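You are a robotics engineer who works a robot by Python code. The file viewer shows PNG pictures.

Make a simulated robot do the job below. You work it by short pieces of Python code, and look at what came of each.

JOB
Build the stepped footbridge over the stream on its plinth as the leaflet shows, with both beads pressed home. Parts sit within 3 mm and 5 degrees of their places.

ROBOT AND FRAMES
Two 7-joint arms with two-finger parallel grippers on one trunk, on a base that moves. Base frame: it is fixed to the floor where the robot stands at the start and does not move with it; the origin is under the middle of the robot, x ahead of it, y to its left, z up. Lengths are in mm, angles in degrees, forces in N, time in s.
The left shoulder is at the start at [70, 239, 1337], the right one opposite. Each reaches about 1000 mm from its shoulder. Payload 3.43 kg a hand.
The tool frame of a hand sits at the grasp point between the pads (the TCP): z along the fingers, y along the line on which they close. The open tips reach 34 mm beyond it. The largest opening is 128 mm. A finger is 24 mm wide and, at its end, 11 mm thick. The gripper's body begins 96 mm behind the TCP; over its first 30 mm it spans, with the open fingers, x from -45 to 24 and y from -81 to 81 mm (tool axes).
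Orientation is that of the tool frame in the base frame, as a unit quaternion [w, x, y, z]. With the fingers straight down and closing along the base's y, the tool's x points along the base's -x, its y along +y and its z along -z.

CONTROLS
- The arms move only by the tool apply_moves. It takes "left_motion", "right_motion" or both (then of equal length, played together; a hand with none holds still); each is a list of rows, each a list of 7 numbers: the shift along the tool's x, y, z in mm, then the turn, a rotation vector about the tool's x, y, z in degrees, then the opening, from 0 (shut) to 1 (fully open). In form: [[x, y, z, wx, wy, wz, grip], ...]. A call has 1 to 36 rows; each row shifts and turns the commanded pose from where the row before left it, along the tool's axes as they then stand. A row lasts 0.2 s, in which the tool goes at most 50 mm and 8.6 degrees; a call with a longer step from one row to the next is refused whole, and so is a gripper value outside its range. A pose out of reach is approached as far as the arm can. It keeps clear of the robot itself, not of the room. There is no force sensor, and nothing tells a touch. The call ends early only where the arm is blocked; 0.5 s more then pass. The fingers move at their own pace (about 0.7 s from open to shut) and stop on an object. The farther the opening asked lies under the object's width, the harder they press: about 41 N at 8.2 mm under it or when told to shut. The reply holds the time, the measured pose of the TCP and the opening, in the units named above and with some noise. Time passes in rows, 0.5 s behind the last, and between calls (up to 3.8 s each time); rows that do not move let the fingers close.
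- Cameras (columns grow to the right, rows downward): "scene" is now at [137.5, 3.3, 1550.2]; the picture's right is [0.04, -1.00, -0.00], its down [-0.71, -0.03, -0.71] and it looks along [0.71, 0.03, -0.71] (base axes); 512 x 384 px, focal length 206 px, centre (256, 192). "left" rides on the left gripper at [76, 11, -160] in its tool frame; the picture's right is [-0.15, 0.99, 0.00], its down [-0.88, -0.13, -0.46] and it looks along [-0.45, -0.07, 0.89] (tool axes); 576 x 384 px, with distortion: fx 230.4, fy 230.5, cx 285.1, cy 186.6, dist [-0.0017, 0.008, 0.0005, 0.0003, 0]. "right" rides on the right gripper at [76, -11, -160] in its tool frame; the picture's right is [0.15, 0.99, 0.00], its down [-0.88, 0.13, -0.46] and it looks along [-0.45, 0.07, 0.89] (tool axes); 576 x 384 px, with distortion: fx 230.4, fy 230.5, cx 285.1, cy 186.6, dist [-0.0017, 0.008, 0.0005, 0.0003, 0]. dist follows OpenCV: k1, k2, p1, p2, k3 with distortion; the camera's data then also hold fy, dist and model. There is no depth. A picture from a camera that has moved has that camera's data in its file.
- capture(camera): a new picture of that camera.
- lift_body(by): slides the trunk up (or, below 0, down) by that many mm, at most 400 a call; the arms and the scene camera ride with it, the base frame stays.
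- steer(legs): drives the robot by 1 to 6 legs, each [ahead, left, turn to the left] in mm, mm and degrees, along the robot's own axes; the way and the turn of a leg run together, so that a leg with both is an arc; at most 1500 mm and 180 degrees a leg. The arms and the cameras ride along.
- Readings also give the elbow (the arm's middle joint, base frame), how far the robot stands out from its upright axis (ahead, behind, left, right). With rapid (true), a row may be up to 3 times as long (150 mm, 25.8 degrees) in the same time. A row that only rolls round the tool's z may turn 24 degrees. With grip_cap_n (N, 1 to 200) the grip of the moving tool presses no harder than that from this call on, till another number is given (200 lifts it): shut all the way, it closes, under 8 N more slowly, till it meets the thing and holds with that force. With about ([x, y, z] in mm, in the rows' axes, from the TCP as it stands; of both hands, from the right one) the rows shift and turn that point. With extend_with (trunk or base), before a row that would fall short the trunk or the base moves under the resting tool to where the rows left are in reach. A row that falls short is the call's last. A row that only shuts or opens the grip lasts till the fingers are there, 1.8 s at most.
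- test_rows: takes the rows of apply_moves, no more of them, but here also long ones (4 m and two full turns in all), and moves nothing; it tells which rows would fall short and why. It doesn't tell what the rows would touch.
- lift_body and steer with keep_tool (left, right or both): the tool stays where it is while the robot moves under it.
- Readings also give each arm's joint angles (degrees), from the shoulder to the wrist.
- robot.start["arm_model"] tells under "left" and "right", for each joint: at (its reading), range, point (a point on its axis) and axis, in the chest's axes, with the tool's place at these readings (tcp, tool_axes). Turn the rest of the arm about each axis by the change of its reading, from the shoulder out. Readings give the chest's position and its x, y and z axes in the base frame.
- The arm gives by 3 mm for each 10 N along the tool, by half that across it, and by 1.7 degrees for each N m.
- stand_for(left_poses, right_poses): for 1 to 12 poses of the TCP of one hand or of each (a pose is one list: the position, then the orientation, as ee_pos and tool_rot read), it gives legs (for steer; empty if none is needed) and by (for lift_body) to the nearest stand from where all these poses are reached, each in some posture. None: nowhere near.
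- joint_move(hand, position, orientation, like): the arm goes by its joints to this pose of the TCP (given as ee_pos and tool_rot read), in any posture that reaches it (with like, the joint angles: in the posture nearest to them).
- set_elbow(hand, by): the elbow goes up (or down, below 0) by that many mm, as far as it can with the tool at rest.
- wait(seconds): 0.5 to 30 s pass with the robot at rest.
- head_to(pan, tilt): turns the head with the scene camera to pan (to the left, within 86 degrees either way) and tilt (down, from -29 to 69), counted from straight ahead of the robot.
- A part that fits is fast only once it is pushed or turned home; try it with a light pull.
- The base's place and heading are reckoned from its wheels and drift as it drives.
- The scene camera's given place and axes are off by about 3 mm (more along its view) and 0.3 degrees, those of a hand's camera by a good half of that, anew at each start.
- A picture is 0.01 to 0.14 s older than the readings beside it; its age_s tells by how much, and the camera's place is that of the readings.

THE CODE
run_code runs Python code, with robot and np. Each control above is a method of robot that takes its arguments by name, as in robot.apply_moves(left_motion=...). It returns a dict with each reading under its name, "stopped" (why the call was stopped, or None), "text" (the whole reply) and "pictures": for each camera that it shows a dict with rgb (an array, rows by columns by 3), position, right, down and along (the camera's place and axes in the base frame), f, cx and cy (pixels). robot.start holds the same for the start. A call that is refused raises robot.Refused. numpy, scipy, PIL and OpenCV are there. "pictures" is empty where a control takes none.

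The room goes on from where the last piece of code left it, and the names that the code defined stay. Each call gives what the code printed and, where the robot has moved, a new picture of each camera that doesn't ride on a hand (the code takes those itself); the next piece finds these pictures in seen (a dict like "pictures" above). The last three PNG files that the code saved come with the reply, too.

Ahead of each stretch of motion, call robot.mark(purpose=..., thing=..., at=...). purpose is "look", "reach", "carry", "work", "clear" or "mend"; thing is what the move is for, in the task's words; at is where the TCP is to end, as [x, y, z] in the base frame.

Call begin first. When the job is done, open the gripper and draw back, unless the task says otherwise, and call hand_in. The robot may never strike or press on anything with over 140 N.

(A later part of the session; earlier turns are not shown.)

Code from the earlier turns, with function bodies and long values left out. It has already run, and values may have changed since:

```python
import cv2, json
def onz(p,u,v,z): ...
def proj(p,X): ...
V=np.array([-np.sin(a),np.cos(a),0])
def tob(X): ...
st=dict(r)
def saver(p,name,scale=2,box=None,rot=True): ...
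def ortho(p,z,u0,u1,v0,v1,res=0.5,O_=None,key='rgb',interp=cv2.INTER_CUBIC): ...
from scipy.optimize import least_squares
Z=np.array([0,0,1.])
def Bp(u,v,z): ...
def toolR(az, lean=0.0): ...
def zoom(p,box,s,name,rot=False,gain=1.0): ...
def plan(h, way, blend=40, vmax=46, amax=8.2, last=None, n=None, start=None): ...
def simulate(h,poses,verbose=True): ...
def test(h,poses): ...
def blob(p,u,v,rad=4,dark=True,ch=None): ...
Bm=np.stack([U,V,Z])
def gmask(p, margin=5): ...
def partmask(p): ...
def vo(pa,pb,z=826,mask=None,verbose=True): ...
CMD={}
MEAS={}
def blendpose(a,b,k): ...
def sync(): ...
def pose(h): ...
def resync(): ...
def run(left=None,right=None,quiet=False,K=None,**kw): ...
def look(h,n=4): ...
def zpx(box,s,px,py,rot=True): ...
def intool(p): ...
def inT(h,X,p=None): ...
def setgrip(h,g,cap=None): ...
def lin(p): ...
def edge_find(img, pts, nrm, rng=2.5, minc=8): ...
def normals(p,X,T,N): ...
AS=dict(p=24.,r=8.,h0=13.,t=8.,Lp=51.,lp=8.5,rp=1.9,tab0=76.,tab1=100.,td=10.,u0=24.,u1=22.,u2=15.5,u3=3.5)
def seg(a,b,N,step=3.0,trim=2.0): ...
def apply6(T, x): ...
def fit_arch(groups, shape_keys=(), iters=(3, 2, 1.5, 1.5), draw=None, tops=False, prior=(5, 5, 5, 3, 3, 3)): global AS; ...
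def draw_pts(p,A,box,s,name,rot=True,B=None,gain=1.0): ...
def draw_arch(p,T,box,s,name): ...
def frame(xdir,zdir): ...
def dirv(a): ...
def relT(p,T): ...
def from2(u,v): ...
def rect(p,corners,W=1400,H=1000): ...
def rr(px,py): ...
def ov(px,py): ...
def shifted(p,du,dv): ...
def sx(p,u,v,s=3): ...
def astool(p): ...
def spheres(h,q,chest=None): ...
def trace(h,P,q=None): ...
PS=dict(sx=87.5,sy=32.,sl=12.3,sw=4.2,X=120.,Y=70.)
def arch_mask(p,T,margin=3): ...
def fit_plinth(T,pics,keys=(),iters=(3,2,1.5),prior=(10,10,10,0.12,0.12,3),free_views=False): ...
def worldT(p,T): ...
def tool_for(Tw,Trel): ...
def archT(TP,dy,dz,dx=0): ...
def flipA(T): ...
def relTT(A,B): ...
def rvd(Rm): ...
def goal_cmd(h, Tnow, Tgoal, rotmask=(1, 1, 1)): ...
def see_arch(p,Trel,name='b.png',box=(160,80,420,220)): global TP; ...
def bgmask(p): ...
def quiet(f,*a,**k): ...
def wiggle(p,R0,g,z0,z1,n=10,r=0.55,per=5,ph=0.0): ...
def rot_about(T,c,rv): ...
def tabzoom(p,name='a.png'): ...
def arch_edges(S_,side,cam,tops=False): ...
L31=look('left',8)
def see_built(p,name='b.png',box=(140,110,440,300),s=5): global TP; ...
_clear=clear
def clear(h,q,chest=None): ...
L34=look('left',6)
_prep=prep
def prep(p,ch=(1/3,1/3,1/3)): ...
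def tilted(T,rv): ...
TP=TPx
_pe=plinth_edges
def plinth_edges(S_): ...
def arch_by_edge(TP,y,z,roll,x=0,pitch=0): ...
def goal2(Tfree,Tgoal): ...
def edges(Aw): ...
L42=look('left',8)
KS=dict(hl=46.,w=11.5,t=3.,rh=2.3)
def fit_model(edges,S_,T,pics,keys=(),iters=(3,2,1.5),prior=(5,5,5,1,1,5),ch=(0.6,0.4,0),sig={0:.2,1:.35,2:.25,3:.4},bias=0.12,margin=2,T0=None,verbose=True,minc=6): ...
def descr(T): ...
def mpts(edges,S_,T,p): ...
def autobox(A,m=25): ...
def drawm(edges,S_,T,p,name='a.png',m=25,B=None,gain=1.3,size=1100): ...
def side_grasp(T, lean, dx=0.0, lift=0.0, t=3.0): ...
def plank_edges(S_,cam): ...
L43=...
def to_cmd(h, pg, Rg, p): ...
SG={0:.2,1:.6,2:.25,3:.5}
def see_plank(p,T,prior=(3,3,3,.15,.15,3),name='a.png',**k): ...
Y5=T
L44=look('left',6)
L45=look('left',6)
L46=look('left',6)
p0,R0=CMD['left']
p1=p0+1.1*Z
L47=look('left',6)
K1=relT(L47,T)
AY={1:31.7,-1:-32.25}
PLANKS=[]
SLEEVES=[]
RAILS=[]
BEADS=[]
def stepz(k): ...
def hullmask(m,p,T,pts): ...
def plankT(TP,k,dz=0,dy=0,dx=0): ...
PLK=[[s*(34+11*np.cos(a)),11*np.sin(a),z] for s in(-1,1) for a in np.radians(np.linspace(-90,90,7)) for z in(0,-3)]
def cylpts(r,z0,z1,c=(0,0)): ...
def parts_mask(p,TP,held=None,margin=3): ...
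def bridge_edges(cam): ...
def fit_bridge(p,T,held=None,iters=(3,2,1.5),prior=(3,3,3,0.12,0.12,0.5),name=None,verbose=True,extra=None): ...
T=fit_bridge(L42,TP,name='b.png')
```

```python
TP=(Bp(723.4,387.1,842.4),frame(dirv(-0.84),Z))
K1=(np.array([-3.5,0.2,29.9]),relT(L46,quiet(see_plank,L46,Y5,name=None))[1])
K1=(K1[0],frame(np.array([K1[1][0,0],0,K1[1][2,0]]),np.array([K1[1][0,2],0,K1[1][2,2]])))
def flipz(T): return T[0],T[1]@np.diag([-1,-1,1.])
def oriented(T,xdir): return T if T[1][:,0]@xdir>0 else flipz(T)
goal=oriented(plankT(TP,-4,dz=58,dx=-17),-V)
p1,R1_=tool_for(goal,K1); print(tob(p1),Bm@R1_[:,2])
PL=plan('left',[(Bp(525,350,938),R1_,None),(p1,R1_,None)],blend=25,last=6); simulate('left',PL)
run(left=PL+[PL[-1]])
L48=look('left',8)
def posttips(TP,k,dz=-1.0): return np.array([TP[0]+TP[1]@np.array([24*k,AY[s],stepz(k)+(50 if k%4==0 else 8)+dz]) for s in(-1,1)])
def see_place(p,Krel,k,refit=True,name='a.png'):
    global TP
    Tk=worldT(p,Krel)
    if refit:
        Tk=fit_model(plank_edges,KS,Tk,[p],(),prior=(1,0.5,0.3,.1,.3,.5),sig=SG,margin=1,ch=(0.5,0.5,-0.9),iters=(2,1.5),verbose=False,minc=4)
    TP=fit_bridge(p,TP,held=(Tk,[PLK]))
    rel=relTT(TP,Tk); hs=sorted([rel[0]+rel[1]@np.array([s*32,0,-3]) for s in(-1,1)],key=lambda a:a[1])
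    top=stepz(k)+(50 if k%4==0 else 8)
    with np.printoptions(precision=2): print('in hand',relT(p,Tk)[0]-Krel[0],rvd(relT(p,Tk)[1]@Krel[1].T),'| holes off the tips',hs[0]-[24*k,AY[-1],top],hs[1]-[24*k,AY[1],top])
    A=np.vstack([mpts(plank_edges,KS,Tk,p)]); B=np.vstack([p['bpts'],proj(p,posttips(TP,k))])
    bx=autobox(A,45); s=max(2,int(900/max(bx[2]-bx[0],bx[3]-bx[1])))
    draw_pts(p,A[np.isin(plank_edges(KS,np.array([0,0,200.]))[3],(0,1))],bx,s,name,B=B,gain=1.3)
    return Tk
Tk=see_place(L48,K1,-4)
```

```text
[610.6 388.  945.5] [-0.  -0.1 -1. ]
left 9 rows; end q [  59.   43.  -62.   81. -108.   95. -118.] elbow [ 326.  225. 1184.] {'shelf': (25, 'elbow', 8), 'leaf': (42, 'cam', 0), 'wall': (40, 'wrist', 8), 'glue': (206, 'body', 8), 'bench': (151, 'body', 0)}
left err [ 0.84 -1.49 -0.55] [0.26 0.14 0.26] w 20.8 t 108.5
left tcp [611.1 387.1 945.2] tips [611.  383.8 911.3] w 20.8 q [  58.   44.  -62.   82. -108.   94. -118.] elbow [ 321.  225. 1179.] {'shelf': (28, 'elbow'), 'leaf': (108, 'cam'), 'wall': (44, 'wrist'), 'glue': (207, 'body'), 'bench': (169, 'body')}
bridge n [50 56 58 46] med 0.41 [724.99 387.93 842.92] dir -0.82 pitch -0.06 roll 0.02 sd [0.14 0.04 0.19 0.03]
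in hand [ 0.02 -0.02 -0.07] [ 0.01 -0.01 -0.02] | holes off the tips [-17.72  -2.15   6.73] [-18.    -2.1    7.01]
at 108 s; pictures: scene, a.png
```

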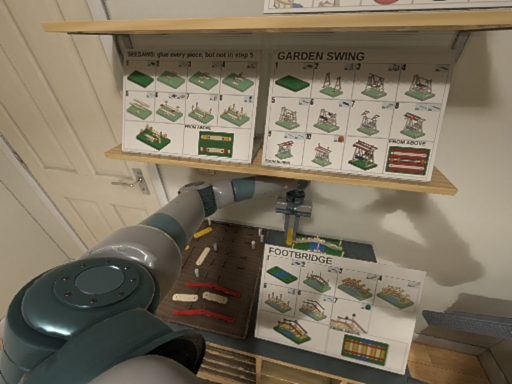

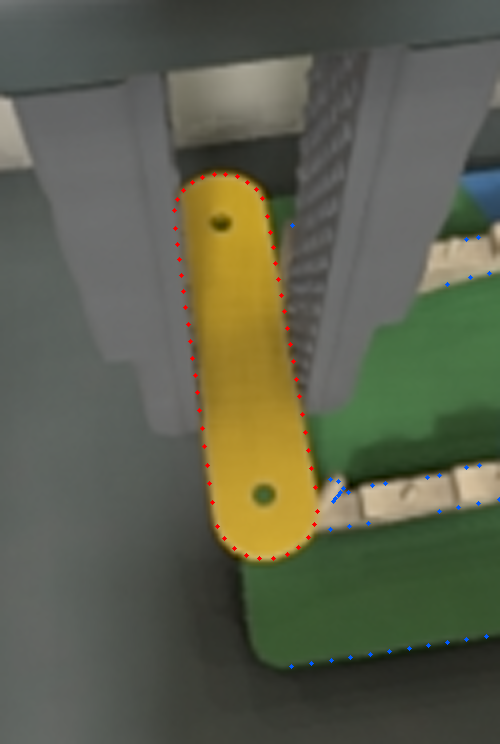

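```python
import inspect
L49=look('left',4)
Tk=see_place(L49,K1,-4)
saver(L49,'b.png') if False else None
from PIL import Image
Image.fromarray(L49['rgb'].astype(np.uint8)).resize((1152,768),Image.LANCZOS).save('b.png')
print(tob(MEAS['left'][0]))
```

```text
bridge n [50 58 58 46] med 0.42 [725.01 387.93 842.91] dir -0.82 pitch -0.06 roll 0.01 sd [0.14 0.04 0.18 0.03]
in hand [ 0.02 -0.02 -0.06] [ 0.01 -0.02 -0.02] | holes off the tips [-17.73  -2.16   6.74] [-18.02  -2.11   7.04]
[611.4 386.6 945. ]
at 108 s; pictures: a.png, b.png
```

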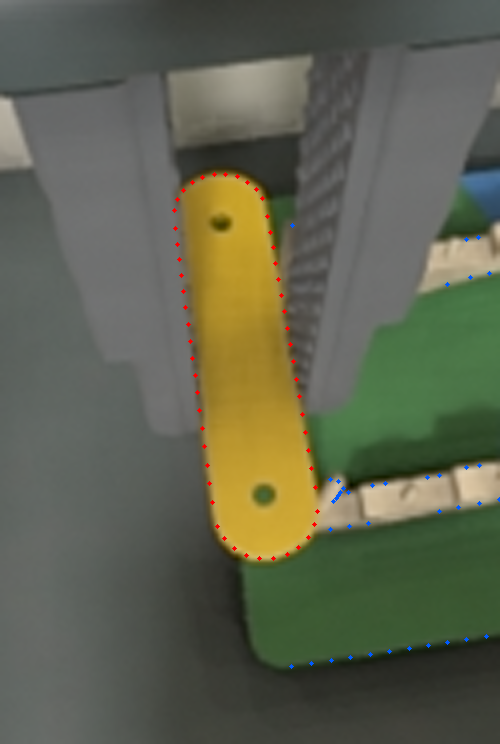

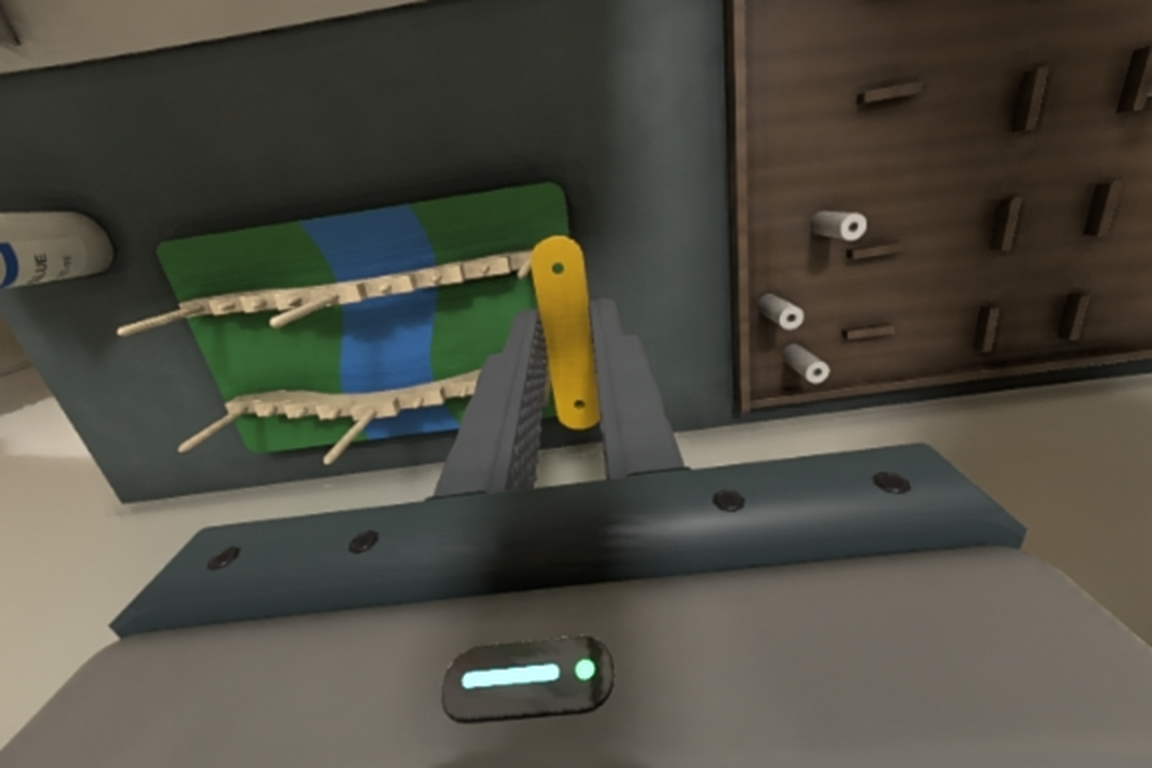

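```python
Tg=oriented(plankT(TP,-4,dz=52.3),-V)
pg,Rg=goal_cmd('left',Tk,Tg)
robot.mark(purpose='carry',thing='first yellow plank',at=list(map(float,pg-52*Z)))
P=plan('left',[(pg,Rg,None)],last=5)
simulate('left',P)
run(left=P+[P[-1]],quiet=True,K=0)
L50=look('left',4)
Tk=see_place(L50,K1,-4)
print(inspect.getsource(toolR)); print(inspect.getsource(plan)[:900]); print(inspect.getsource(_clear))
```

```text
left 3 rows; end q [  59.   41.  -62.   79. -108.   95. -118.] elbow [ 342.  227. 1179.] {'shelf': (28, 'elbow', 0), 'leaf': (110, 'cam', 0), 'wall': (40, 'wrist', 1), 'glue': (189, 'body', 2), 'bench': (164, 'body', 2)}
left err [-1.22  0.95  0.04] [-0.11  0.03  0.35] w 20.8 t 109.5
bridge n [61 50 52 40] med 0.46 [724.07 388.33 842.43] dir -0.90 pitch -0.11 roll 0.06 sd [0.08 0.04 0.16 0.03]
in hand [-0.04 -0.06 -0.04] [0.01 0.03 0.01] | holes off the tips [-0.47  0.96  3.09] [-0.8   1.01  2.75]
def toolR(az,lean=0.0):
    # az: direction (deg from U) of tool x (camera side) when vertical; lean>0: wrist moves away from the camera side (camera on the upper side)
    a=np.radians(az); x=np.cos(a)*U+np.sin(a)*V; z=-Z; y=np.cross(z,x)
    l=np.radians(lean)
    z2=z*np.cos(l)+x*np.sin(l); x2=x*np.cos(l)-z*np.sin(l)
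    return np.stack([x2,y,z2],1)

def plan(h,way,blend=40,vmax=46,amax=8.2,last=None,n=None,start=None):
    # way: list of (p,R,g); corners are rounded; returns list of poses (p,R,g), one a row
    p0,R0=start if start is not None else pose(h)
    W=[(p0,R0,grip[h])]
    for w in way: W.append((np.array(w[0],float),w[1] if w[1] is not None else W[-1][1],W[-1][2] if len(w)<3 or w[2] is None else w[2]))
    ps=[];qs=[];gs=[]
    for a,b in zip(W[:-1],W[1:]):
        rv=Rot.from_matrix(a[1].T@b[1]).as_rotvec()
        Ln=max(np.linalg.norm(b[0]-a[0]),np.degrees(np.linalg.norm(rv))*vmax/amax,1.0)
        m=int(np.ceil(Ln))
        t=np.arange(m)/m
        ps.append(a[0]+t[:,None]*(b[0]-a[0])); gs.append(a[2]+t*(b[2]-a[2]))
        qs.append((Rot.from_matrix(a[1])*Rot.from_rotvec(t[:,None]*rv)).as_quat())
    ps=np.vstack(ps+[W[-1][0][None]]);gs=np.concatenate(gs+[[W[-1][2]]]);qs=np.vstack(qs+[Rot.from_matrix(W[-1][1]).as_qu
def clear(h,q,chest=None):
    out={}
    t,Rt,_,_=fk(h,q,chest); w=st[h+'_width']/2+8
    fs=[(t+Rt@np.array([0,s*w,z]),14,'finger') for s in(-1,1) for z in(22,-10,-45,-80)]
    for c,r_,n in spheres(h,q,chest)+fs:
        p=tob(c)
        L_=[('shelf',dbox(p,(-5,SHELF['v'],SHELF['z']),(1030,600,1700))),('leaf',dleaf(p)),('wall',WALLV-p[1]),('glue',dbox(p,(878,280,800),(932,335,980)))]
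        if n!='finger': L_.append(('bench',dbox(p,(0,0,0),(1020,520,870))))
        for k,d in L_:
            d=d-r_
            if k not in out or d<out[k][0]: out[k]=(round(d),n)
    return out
at 109 s; pictures: scene, a.png
```

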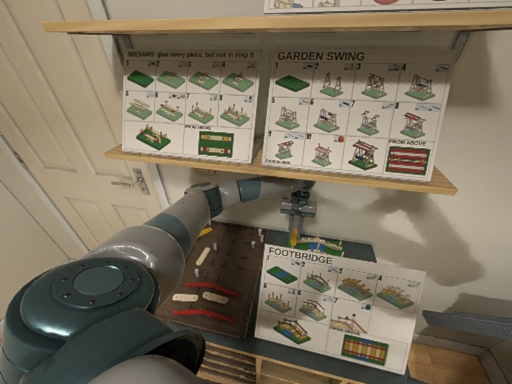

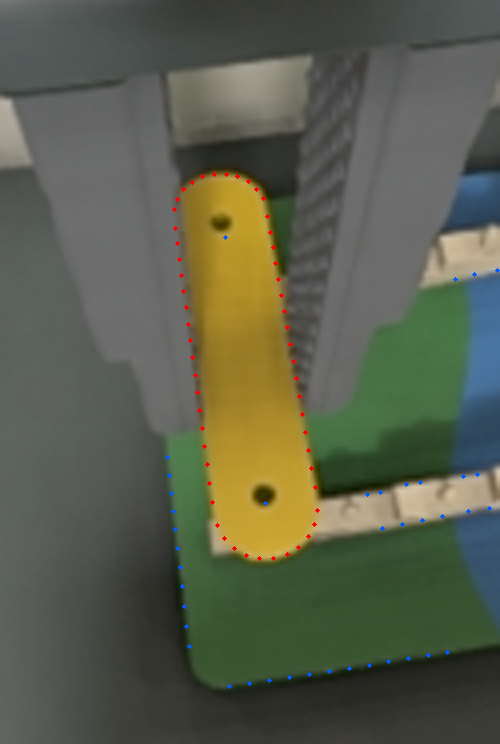

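```python
Tg=oriented(plankT(TP,-4,dz=50.9),-V)
pg,Rg=goal_cmd('left',Tk,Tg,rotmask=(0.5,0,1))
run(left=[(pg,Rg,0.1)]*2,quiet=True,K=0)
L51=look('left',5)
Tk=see_place(L51,K1,-4)
zoom(L51,(255,110,315,220),8,'b.png',rot=True,gain=1.4)
```

```text
left err [-1.05  0.37  0.46] [-0.36  0.06  0.1 ] w 20.8 t 110.0
bridge n [62 50 52 40] med 0.42 [723.42 386.9  842.76] dir -0.99 pitch -0.11 roll -0.00 sd [0.08 0.04 0.15 0.03]
in hand [-0.05 -0.08 -0.04] [ 0.01  0.04 -0.05] | holes off the tips [0.76 0.47 1.19] [0.87 0.52 0.79]
at 110 s; pictures: scene, a.png, b.png
```

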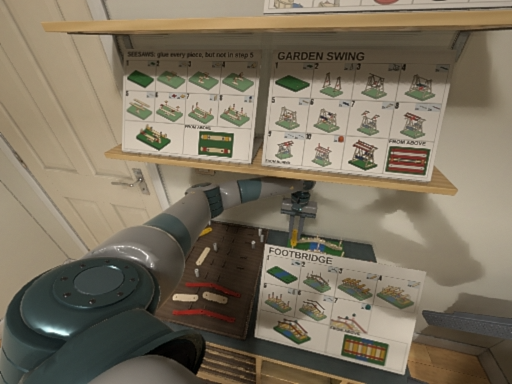

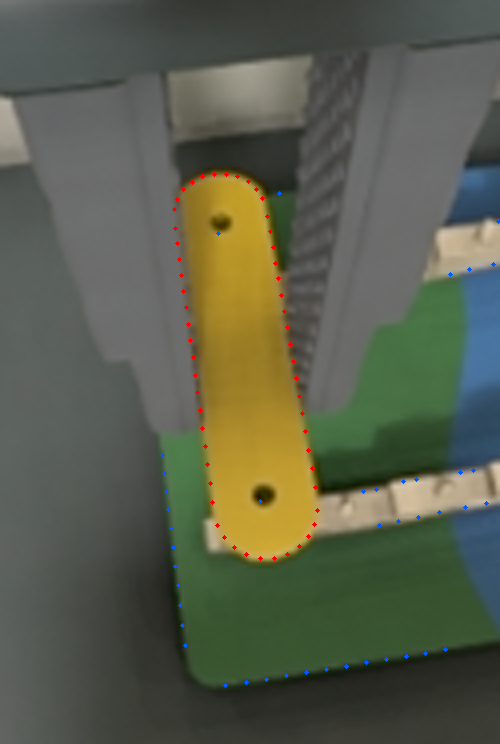

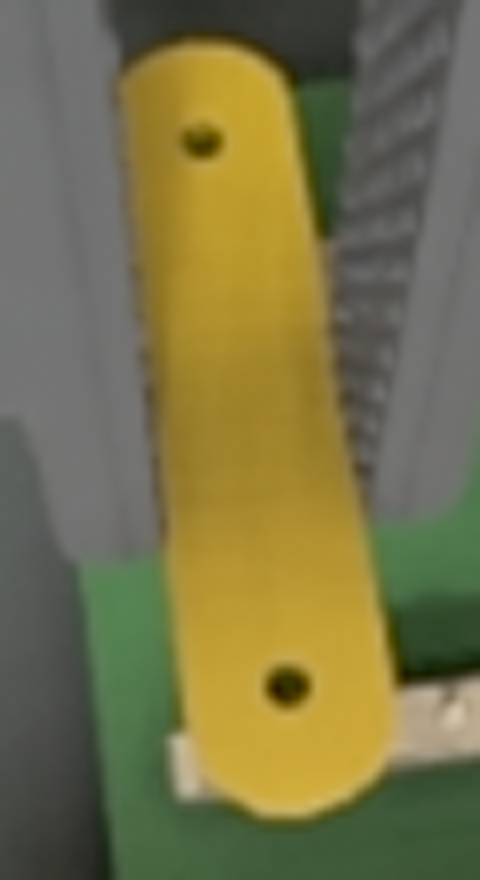

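```python
Tg=oriented(plankT(TP,-4,dz=50.5),-V)
pg,Rg=goal_cmd('left',Tk,Tg,rotmask=(0.5,0,0.5))
run(left=[(pg,Rg,0.1),(pg-1*Z,Rg,0.1),(pg-2.5*Z,Rg,0.1),(pg-4*Z,Rg,0.1)],quiet=True,K=0)
L52=look('left',5)
Tk=see_place(L52,K1,-4)
zoom(L52,(255,110,315,220),8,'b.png',rot=True,gain=1.4)
```

```text
left err [-0.66 -0.43  0.45] [-0.01 -0.34  0.11] w 20.8 t 111.2
bridge n [62 49 51 40] med 0.43 [723.71 386.71 842.02] dir -0.88 pitch -0.11 roll 0.02 sd [0.08 0.04 0.15 0.03]
in hand [ 0.07 -0.06 -0.06] [ 0.01 -0.04  0.  ] | holes off the tips [ 0.22 -0.34 -2.87] [ 0.45 -0.29 -2.6 ]
at 111 s; pictures: scene, a.png, b.png
```

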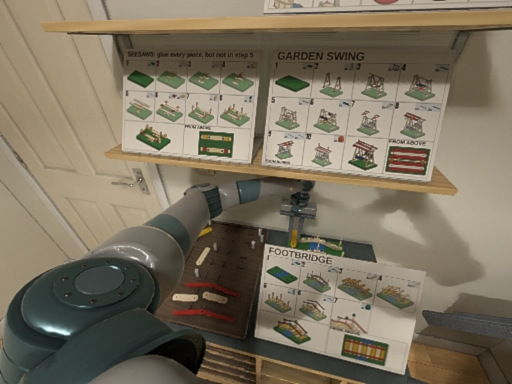

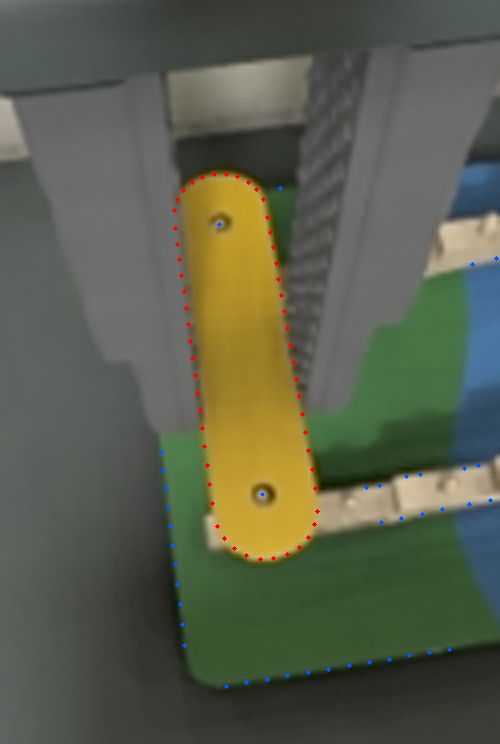

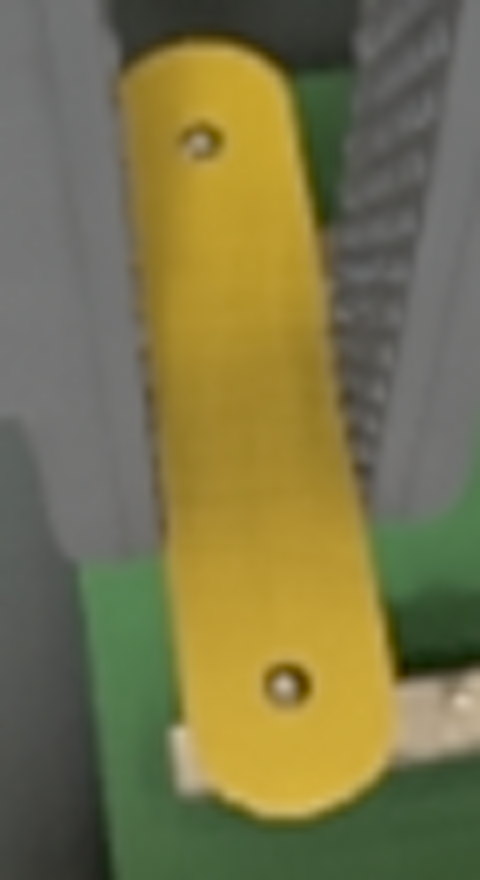

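```python
Tg=oriented(plankT(TP,-4,dz=0.8),-V)
pg,Rg=goal_cmd('left',Tk,Tg,rotmask=(0,0,0))
p0,R0=CMD['left']; print(tob(pg)-tob(p0))
pg=p0+(pg-p0)@Z*Z+0.4*((pg-p0)-(pg-p0)@Z*Z)
P=[(p0+(pg-p0)*f,Rg,0.1) for f in (0.1,0.28,0.5,0.72,0.88,0.97,1)]
simulate('left',P)
run(left=P,quiet=True,K=0)
L53=look('left',5)
Tk=see_place(L53,K1,-4)
zoom(L53,(235,100,335,230),7,'b.png',rot=True,gain=1.4)
```

```text
[ -0.4   0.3 -46.5]
left 7 rows; end q [  56.   40.  -64.   76. -111.   90. -120.] elbow [ 347.  219. 1159.] {'shelf': (32, 'elbow', 0), 'leaf': (100, 'cam', 6), 'wall': (42, 'wrist', 0), 'glue': (178, 'body', 4), 'bench': (113, 'body', 6)}
left err [-0.77 -0.22  2.32] [-0.1  -0.3   0.09] w 20.8 t 112.7
bridge n [51 48 52 33] med 0.5 [723.63 387.47 843.01] dir -0.85 pitch -0.17 roll -0.07 sd [0.07 0.04 0.13 0.02]
in hand [ 0.23  0.   -0.22] [ 0.01 -0.2  -0.  ] | holes off the tips [ -0.    -0.93 -48.47] [  0.27  -0.88 -48.03]
at 113 s; pictures: scene, a.png, b.png
```

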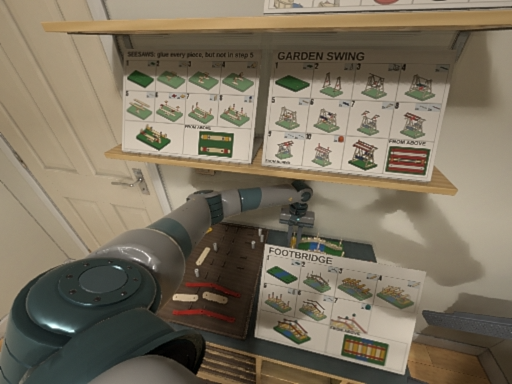

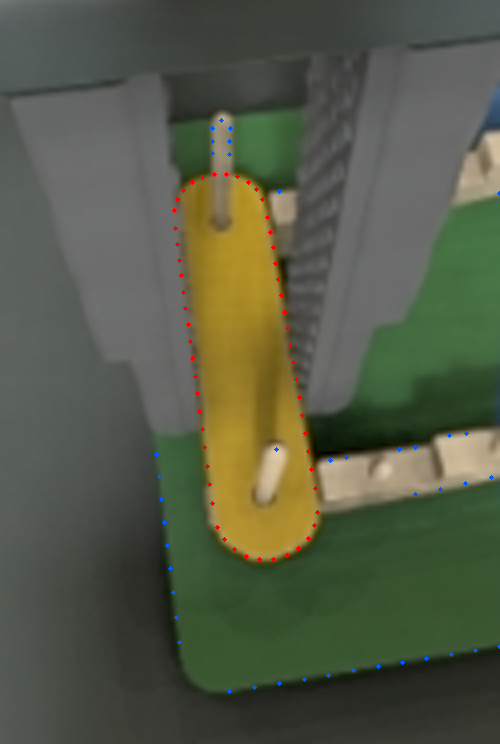

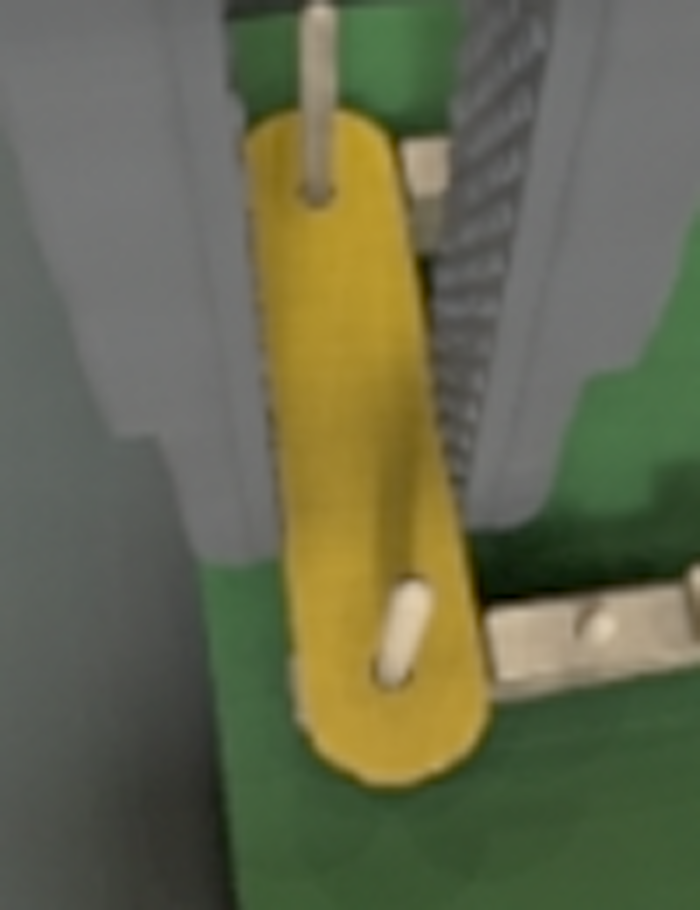

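```python
L54=look('left',5)
Tk=see_place(L54,K1,-4)
print(tob(MEAS['left'][0])-tob(CMD['left'][0]))
im=ortho(L31,830.5,0,520,0,500,0.5); Image.fromarray((255*(im/255.)**(1/1.4)).astype(np.uint8)).save('b.png')
im=ortho(L34,830.5,0,520,0,500,0.5); Image.fromarray((255*(im/255.)**(1/1.4)).astype(np.uint8)).save('c.png')
print(tob(L31['position']),tob(L34['position']))
```

```text
bridge n [51 48 52 34] med 0.49 [723.64 387.47 842.99] dir -0.85 pitch -0.17 roll -0.07 sd [0.07 0.03 0.13 0.02]
in hand [ 0.24 -0.01 -0.2 ] [ 0.  -0.2  0. ] | holes off the tips [ -0.01  -0.94 -48.48] [  0.27  -0.89 -48.04]
[-0.8 -0.2  2.3]
[ 702.1  297.8 1095.5] [ 398.4  160.8 1116.7]
at 113 s; pictures: a.png, b.png, c.png
```

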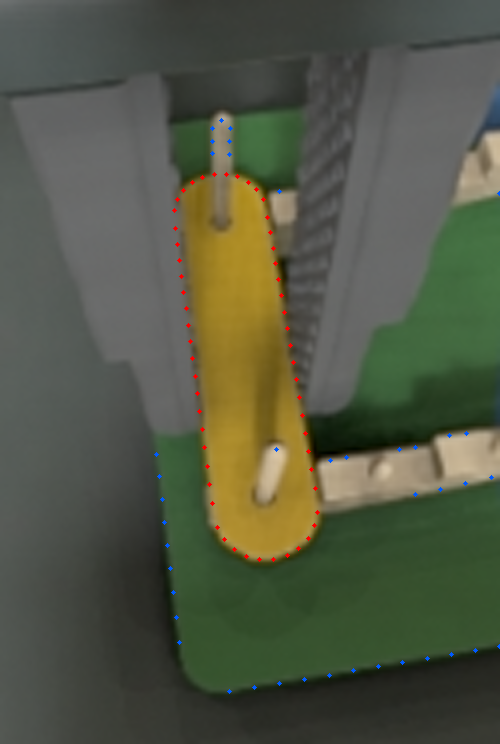

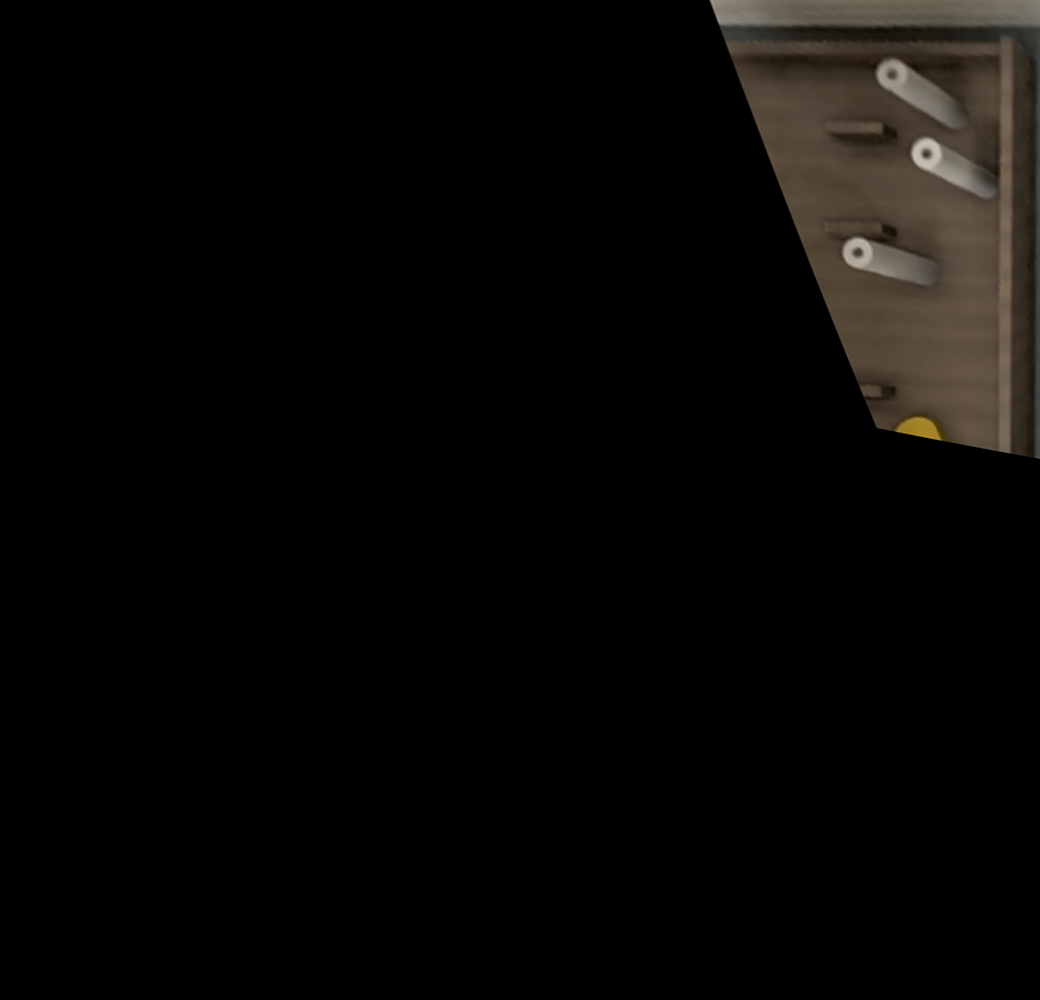

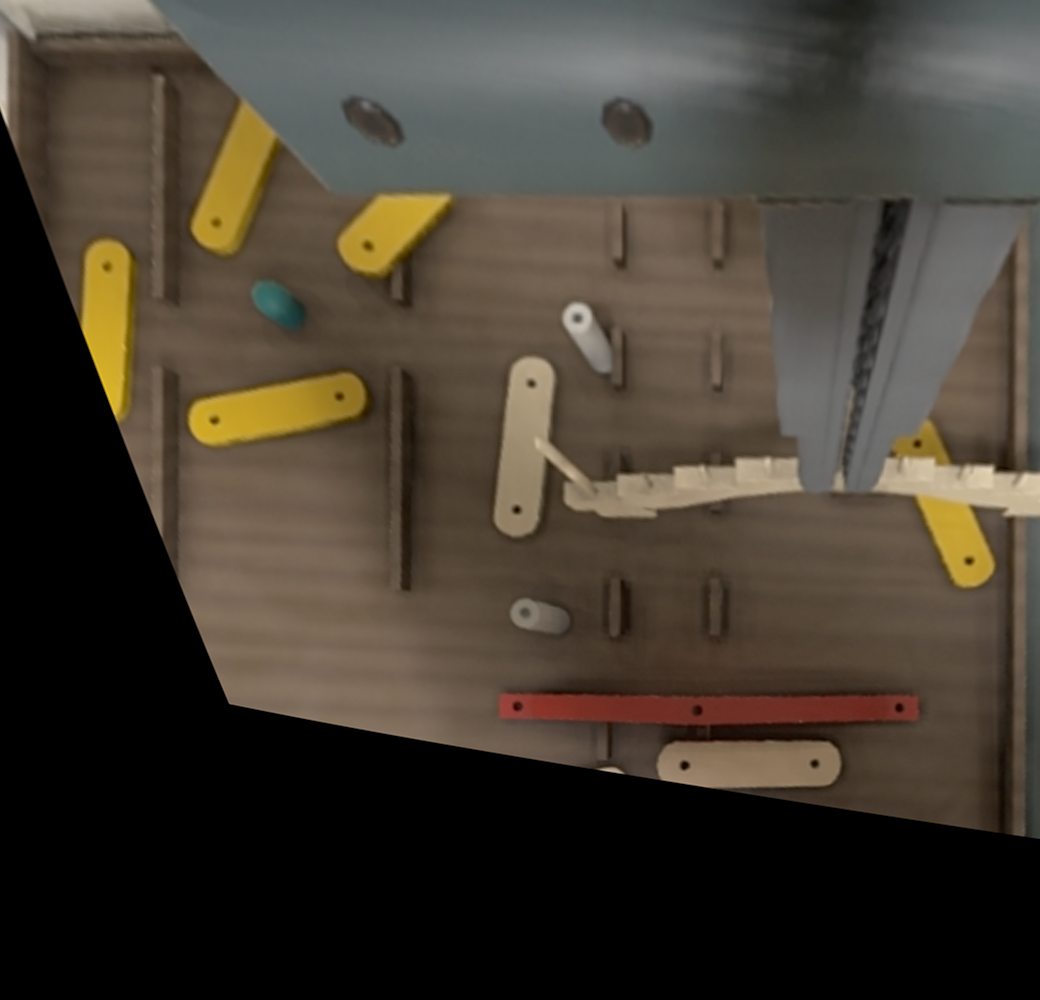

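```python
TH=4.7
def plankT(TP,k,dz=0,dy=0,dx=0): return TP[0]+TP[1]@np.array([24*k+dx,(AY[1]+AY[-1])/2+dy,stepz(k)+TH+dz]),TP[1]@frame(np.array([0,1.,0]),Z)
PLK=[[x,y,z*TH/3] for x,y,z in PLK]
src=inspect.getsource(see_place).replace("[s*32,0,-3]","[s*32,0,-TH]"); exec(src)
SRC={'see_place':src}
p0,R0=CMD['left']
pe=Bp(600,380,940)
robot.mark(purpose='clear',thing='first yellow plank',at=list(map(float,pe)))
g=33/128
P=[(p0+1.0*Z,R0,g)]
P2=plan('left',[(p0+32*Z,R0,g),(pe,R0,g)],blend=20,last=25,start=(p0+Z,R0)); P2=[(p,R,g) for p,R,_ in P2]
for p,R,_ in P2: print(tob(p))
simulate('left',P+P2)
run(left=P+P+P2,quiet=True)
PLANKS.append(-4)
L55=look('left',4)
TP=fit_bridge(L55,TP)
Tq=see_plank(L55,plankT(TP,-4),ch=(0.5,0.5,-0.9),prior=(1,1,3,1,1,2))
print(relTT(plankT(TP,-4),Tq)[0])
Image.fromarray(L55['rgb']).resize((1152,768),Image.LANCZOS).rotate(180).save('b.png')
```

```text
[628.6 387.6 904. ]
[615.2 384.1 929. ]
[600. 380. 940.]
left 4 rows; end q [  58.   45.  -62.   84. -107.   94. -118.] elbow [ 310.  221. 1183.] {'shelf': (29, 'elbow', 3), 'leaf': (100, 'cam', 0), 'wall': (42, 'wrist', 1), 'glue': (178, 'body', 0), 'bench': (114, 'body', 0)}
left err [ 0.09 -1.23 -1.04] [-0.03 -0.37  0.1 ] w 32.9 t 114.3
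bridge n [54 50 54 40] med 0.41 [724.47 387.46 842.39] dir -0.78 pitch -0.26 roll -0.07 sd [0.16 0.05 0.18 0.03]
fit n [52] med 0.4 sd [0.25 0.2  1.09 0.98 0.86 0.25]
[628.04 387.69 859.36] dir 89.05 pitch -0.51 roll 0.02 | in tool [-17.25 -27.27  78.45] tip below top -44.56
[-0.8  0.5 -0.2]
at 114 s; pictures: scene, a.png, b.png
```

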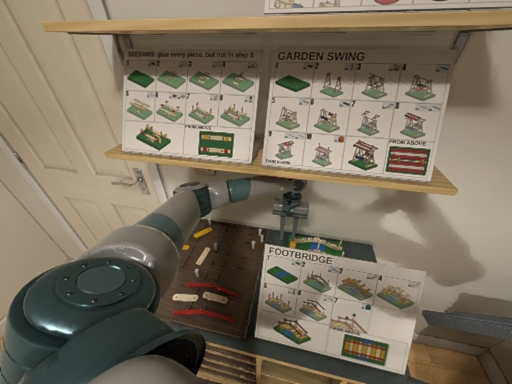

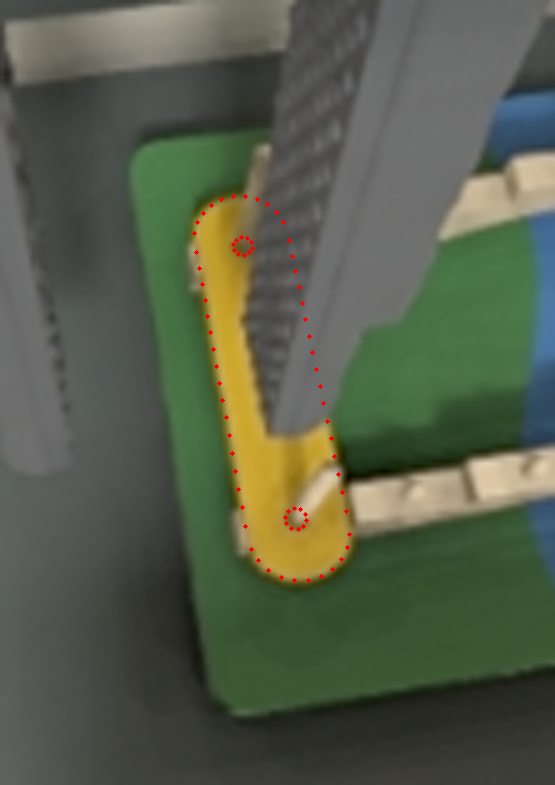

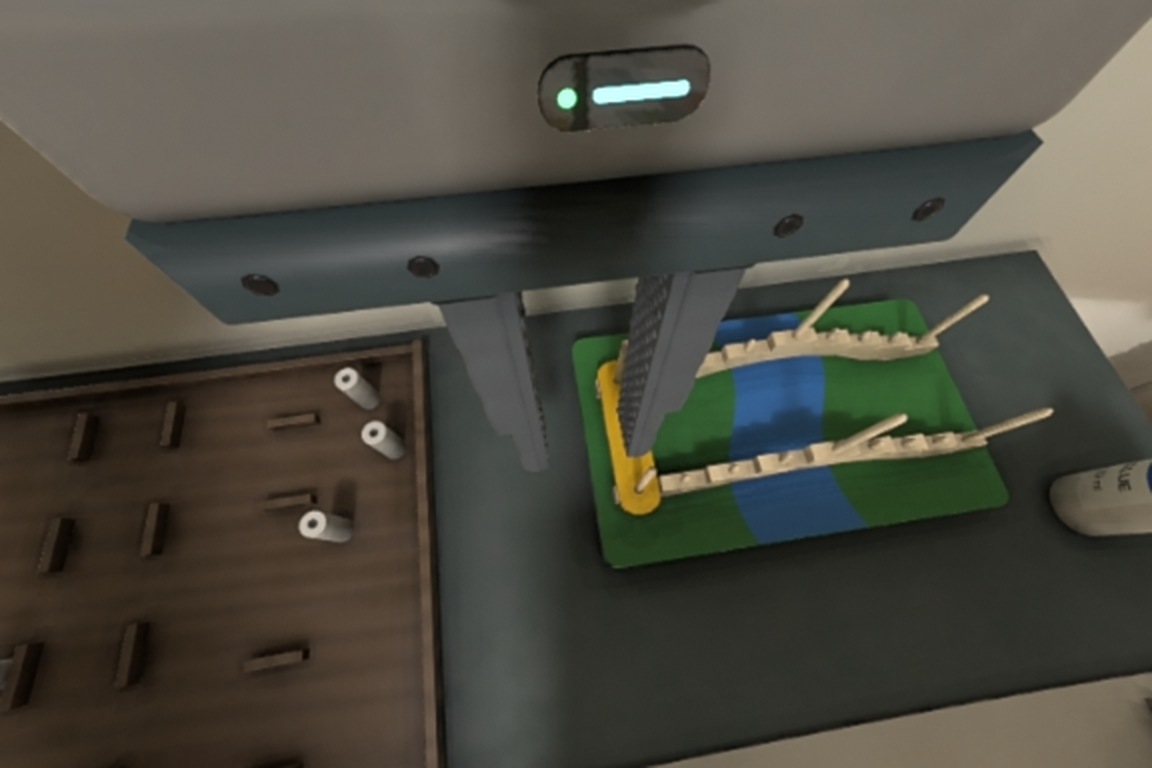

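```python
def flat(u,v,a,z=830.5): return Bp(u,v,z),frame(dirv(a),Z)
T1=flat(137,296,10.5)
pg,Rg=side_grasp(T1,8,0,-1.7)
print(tob(pg))
g=34/128
P=plan('left',[(Bp(470,335,950),toolR(-62,6),g),(Bp(190,300,935),toolR(2,8),g),(pg+40*Z,Rg,g)],blend=50)
q=trace('left',P)
print(test('left',P))
```

```text
[134.6 295.6 861.1]
0 [585. 374. 941.] [  57.   48.  -61.   87. -107.   93. -114.]  [ 293.  216. 1183.] {'shelf': (32, 'fore'), 'wall': (56, 'wrist')}
1 [555. 364. 943.] [  54.   52.  -60.   91. -105.   92. -107.]  [ 261.  206. 1187.] {'shelf': (29, 'fore')}
2 [519. 352. 946.] [  52.   57.  -58.   96. -104.   91. -100.]  [ 223.  192. 1195.] {'shelf': (23, 'fore')}
3 [484. 341. 948.] [  49.   62.  -57.   99. -102.   88.  -93.]  [ 188.  175. 1207.] {'shelf': (16, 'fore')}
4 [449. 333. 949.] [  46.   68.  -56.  102. -101.   85.  -87.]  [ 156.  158. 1222.] {'shelf': (10, 'fore')}
5 [414. 328. 947.] [ 43.  72. -56. 103. -99.  81. -82.]  [ 129.  140. 1239.] {'shelf': (7, 'fore')}
6 [379. 324. 945.] [ 40.  77. -56. 104. -97.  76. -78.]  [ 105.  123. 1260.] {'shelf': (3, 'fore')}
7 [344. 319. 943.] [ 37.  82. -56. 104. -94.  71. -74.]  [  86.  106. 1282.] {'shelf': (2, 'fore')}
8 [309. 315. 941.] [ 35.  86. -58. 103. -91.  66. -70.]  [  70.   90. 1306.] {'shelf': (1, 'fore')}
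9 [274. 310. 939.] [ 33.  90. -60. 102. -88.  60. -67.]  [  58.   75. 1329.] {'shelf': (2, 'fore')}
10 [239. 306. 938.] [ 31.  94. -62. 101. -85.  55. -65.]  [  50.   63. 1350.] {'shelf': (6, 'fore')}
11 [202. 302. 933.] [ 30.  97. -66.  99. -80.  50. -63.]  [  45.   53. 1366.] {'shelf': (11, 'fore')}
12 [166. 298. 920.] [ 29.  98. -69.  95. -76.  45. -64.]  [  42.   48. 1373.] {'shelf': (22, 'fore')}
13 [146. 296. 908.] [ 28.  98. -72.  93. -73.  43. -65.]  [  42.   47. 1372.] {'shelf': (29, 'fore')}
14 [135. 296. 901.] [ 28.  98. -73.  91. -71.  42. -66.]  [  42.   48. 1370.] {'shelf': (33, 'fore')}
every row is in reach
None
at 114 s; pictures: scene
```

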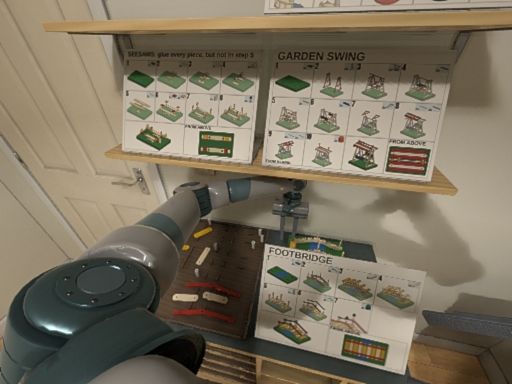

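```python
for way in ([(Bp(490,305,935),toolR(-66,6),g),(Bp(380,250,930),toolR(-40,7),g),(Bp(200,265,922),toolR(0,8),g)],
            [(Bp(480,300,930),toolR(-64,6),g),(Bp(330,255,925),toolR(-30,7),g),(Bp(180,280,920),toolR(2,8),g)],):
    P=plan('left',way+[(pg+40*Z,Rg,g)],blend=60)
    q=trace('left',P); print()
```

```text
0 [585. 369. 939.] [  56.   48.  -61.   88. -107.   93. -113.]  [ 291.  215. 1182.] {'shelf': (33, 'elbow')}
1 [556. 350. 938.] [  53.   53.  -60.   94. -106.   92. -105.]  [ 255.  202. 1184.] {'shelf': (33, 'fore')}
2 [521. 326. 936.] [  49.   58.  -59.  100. -105.   90.  -96.]  [ 214.  185. 1191.] {'shelf': (31, 'fore'), 'leaf': (49, 'cam')}
3 [487. 305. 935.] [  46.   64.  -58.  105. -104.   86.  -88.]  [ 176.  166. 1204.] {'shelf': (29, 'fore'), 'leaf': (40, 'cam')}
4 [453. 286. 933.] [  42.   70.  -57.  110. -103.   82.  -81.]  [ 142.  146. 1222.] {'shelf': (28, 'fore'), 'leaf': (47, 'cam')}
5 [419. 270. 932.] [  38.   75.  -57.  113. -101.   76.  -75.]  [ 112.  125. 1246.] {'shelf': (30, 'fore')}
6 [385. 258. 930.] [  35.   81.  -58.  115. -100.   70.  -69.]  [  87.  106. 1274.] {'shelf': (32, 'fore')}
7 [349. 253. 929.] [ 33.  86. -59. 115. -98.  64. -65.]  [  69.   88. 1303.] {'shelf': (35, 'fore')}
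8 [314. 256. 927.] [ 31.  91. -61. 113. -95.  58. -63.]  [  58.   74. 1328.] {'shelf': (34, 'fore')}
9 [278. 259. 925.] [ 30.  94. -64. 111. -92.  53. -61.]  [  50.   62. 1350.] {'shelf': (34, 'fore')}
10 [242. 262. 924.] [ 29.  97. -66. 108. -88.  48. -60.]  [  44.   52. 1368.] {'shelf': (34, 'fore')}
11 [203. 269. 919.] [ 28.  99. -69. 104. -82.  44. -60.]  [  42.   46. 1378.] {'shelf': (35, 'fore')}
12 [167. 281. 911.] [ 28.  99. -72.  98. -76.  42. -63.]  [  41.   44. 1379.] {'shelf': (35, 'fore')}
13 [146. 290. 905.] [ 28.  98. -73.  94. -73.  42. -65.]  [  42.   46. 1374.] {'shelf': (34, 'fore')}
14 [135. 296. 901.] [ 28.  98. -73.  91. -71.  42. -66.]  [  42.   48. 1370.] {'shelf': (33, 'fore')}

0 [585. 369. 938.] [  56.   48.  -62.   87. -107.   93. -113.]  [ 291.  215. 1182.] {'shelf': (34, 'fore')}
1 [556. 350. 936.] [  53.   52.  -60.   93. -106.   92. -106.]  [ 256.  202. 1183.] {'shelf': (34, 'fore')}
2 [521. 327. 933.] [  49.   58.  -59.  100. -105.   89.  -97.]  [ 215.  185. 1190.] {'shelf': (33, 'fore'), 'leaf': (49, 'cam')}
3 [487. 307. 931.] [  46.   64.  -58.  105. -104.   86.  -89.]  [ 178.  166. 1202.] {'shelf': (31, 'fore'), 'leaf': (41, 'cam')}
4 [452. 292. 929.] [  42.   69.  -57.  108. -103.   82.  -82.]  [ 144.  147. 1220.] {'shelf': (30, 'fore'), 'leaf': (50, 'cam')}
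5 [417. 281. 928.] [  39.   75.  -57.  111. -101.   77.  -77.]  [ 115.  128. 1242.] {'shelf': (29, 'fore')}
6 [382. 271. 927.] [  35.   80.  -58.  112. -100.   71.  -72.]  [  91.  109. 1269.] {'shelf': (30, 'fore')}
7 [347. 263. 926.] [ 33.  85. -59. 113. -98.  65. -67.]  [  72.   91. 1298.] {'shelf': (32, 'fore')}
8 [312. 260. 924.] [ 31.  90. -61. 112. -95.  59. -64.]  [  59.   76. 1325.] {'shelf': (34, 'fore')}
9 [275. 264. 923.] [ 29.  94. -63. 109. -91.  54. -63.]  [  51.   64. 1346.] {'shelf': (32, 'fore')}
10 [238. 270. 922.] [ 29.  96. -66. 106. -87.  49. -63.]  [  46.   55. 1363.] {'shelf': (31, 'fore')}
11 [201. 277. 919.] [ 28.  98. -68. 102. -81.  46. -63.]  [  43.   48. 1374.] {'shelf': (30, 'fore')}
12 [167. 285. 913.] [ 28.  99. -71.  97. -76.  43. -64.]  [  42.   46. 1377.] {'shelf': (31, 'fore')}
13 [146. 292. 906.] [ 28.  98. -72.  93. -73.  42. -65.]  [  42.   47. 1374.] {'shelf': (33, 'fore')}
14 [135. 296. 901.] [ 28.  98. -73.  91. -71.  42. -66.]  [  42.   48. 1371.] {'shelf': (33, 'fore')}
at 114 s; pictures: none, as the robot has not moved
```

```python
robot.mark(purpose='reach',thing='second yellow plank',at=list(map(float,pg)))
run(left=P)
L56=look('left',4)
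T1=see_plank(L56,T1,prior=(6,6,3,.15,.15,5),ch=(0.5,0.5,-0.9),iters=(6,3,2,1.5))
Image.fromarray(L56['rgb']).resize((1152,768),Image.LANCZOS).save('b.png')
```

```text
left err [-1.07  0.73  0.3 ] [-0.16 -0.09  0.12] w 32.9 t 117.9
left tcp [133.9 296.  901.3] tips [138.6 296.8 867.7] w 32.9 q [ 20.  98. -67.  91. -69.  40. -67.] elbow [  50.   54. 1373.] {'shelf': (30, 'fore'), 'leaf': (334, 'cam'), 'wall': (125, 'body'), 'glue': (666, 'cam'), 'bench': (125, 'body')}
fit n [76] med 0.41 sd [0.11 0.04 0.39 0.15 0.16 0.09]
[137.74 297.48 829.91] dir 10.70 pitch 0.04 roll 0.01 | in tool [-5.69 -0.61 71.44] tip below top -36.19
at 118 s; pictures: scene, a.png, b.png
```

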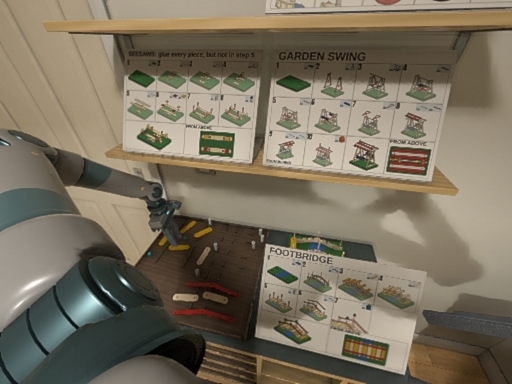

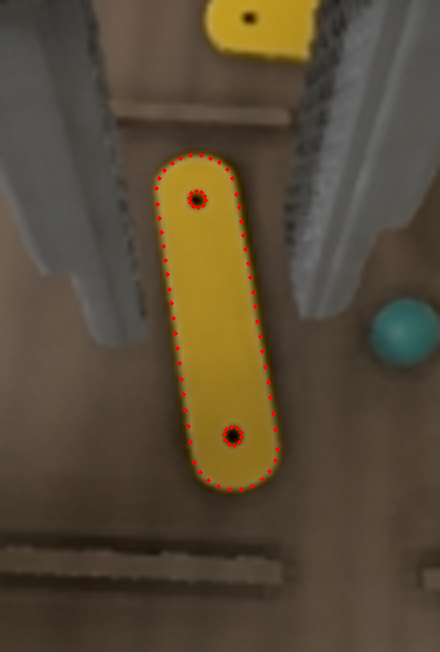

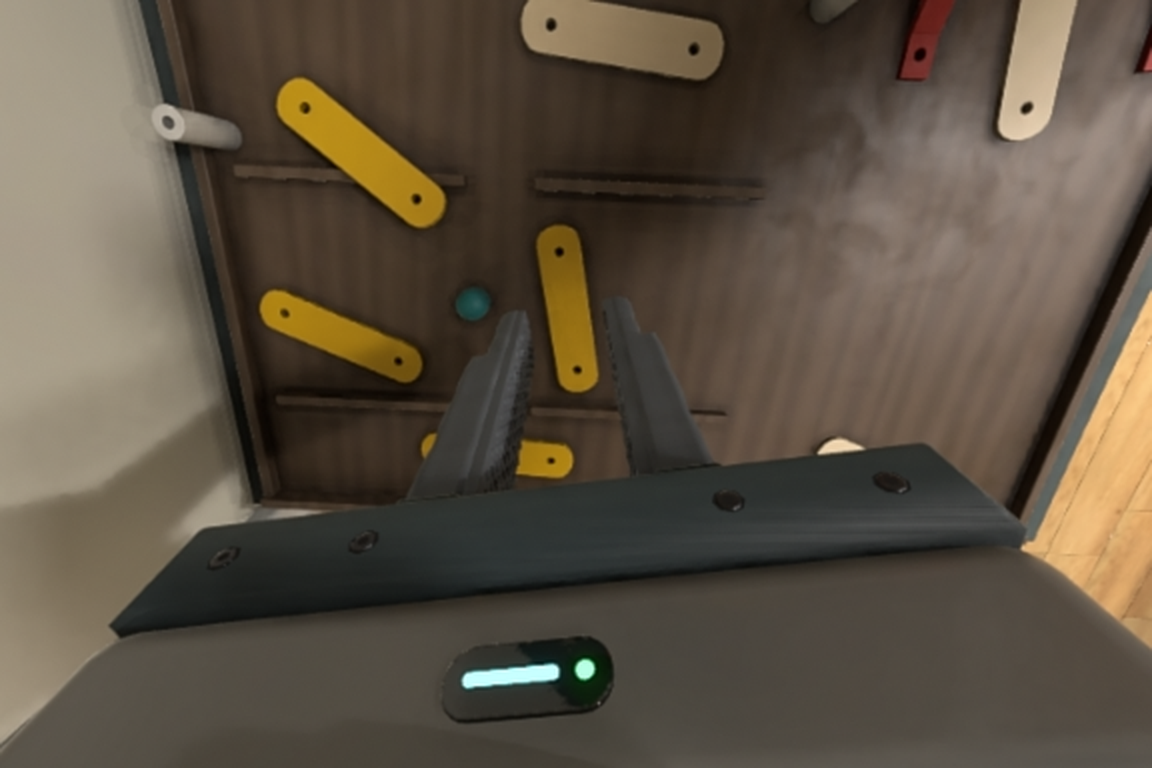

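```python
YCH=(0.5,0.5,-0.9)
T3=see_plank(L56,flat(119,421,67),prior=(6,6,3,.15,.15,5),ch=YCH,iters=(6,3,2,1.5),name=None)
T4=(Bp(212,402,836),frame(dirv(53),Z))
T4=see_plank(L56,T4,prior=(6,6,5,8,8,5),ch=YCH,iters=(8,6,3,2,1.5),name='b.png')
pg,Rg=side_grasp(T1,8,0,0.6,t=TH)
pc,Rc=to_cmd('left',pg,Rg,L56)
P=plan('left',[(pc,Rc,33/128)],last=5,blend=5)
for p,R,_ in P: print(tob(p))
run(left=P+[P[-1]],quiet=True,K=0)
L57=look('left',4)
T1=see_plank(L57,T1,prior=(3,3,3,.15,.15,3),ch=YCH)
```

```text
fit n [76] med 0.46 sd [0.25 0.28 0.55 0.16 0.15 0.15]
[119.09 420.01 829.82] dir 67.50 pitch -0.04 roll 0.04 | in tool [  -1.45 -124.47   71.75] tip below top -36.23
fit n [52] med 0.79 sd [0.18 0.3  1.21 2.58 2.78 0.85]
[211.56 393.39 852.49] dir 48.51 pitch 15.26 roll -2.72 | in tool [ 86.84 -81.2   61.49] tip below top -44.71
[134.2 296.2 884.5]
[134.4 296.4 872.4]
[134.5 296.4 865.2]
[134.6 296.5 861. ]
left err [-0.91  0.16  0.69] [-0.32 -0.08 -0.01] w 32.9 t 119.2
fit n [76] med 0.51 sd [0.08 0.03 0.3  0.15 0.17 0.08]
[137.57 297.85 830.56] dir 10.60 pitch 0.11 roll 0.02 | in tool [-0.33 -0.58 31.41] tip below top 4.17
at 119 s; pictures: scene, b.png, a.png
```

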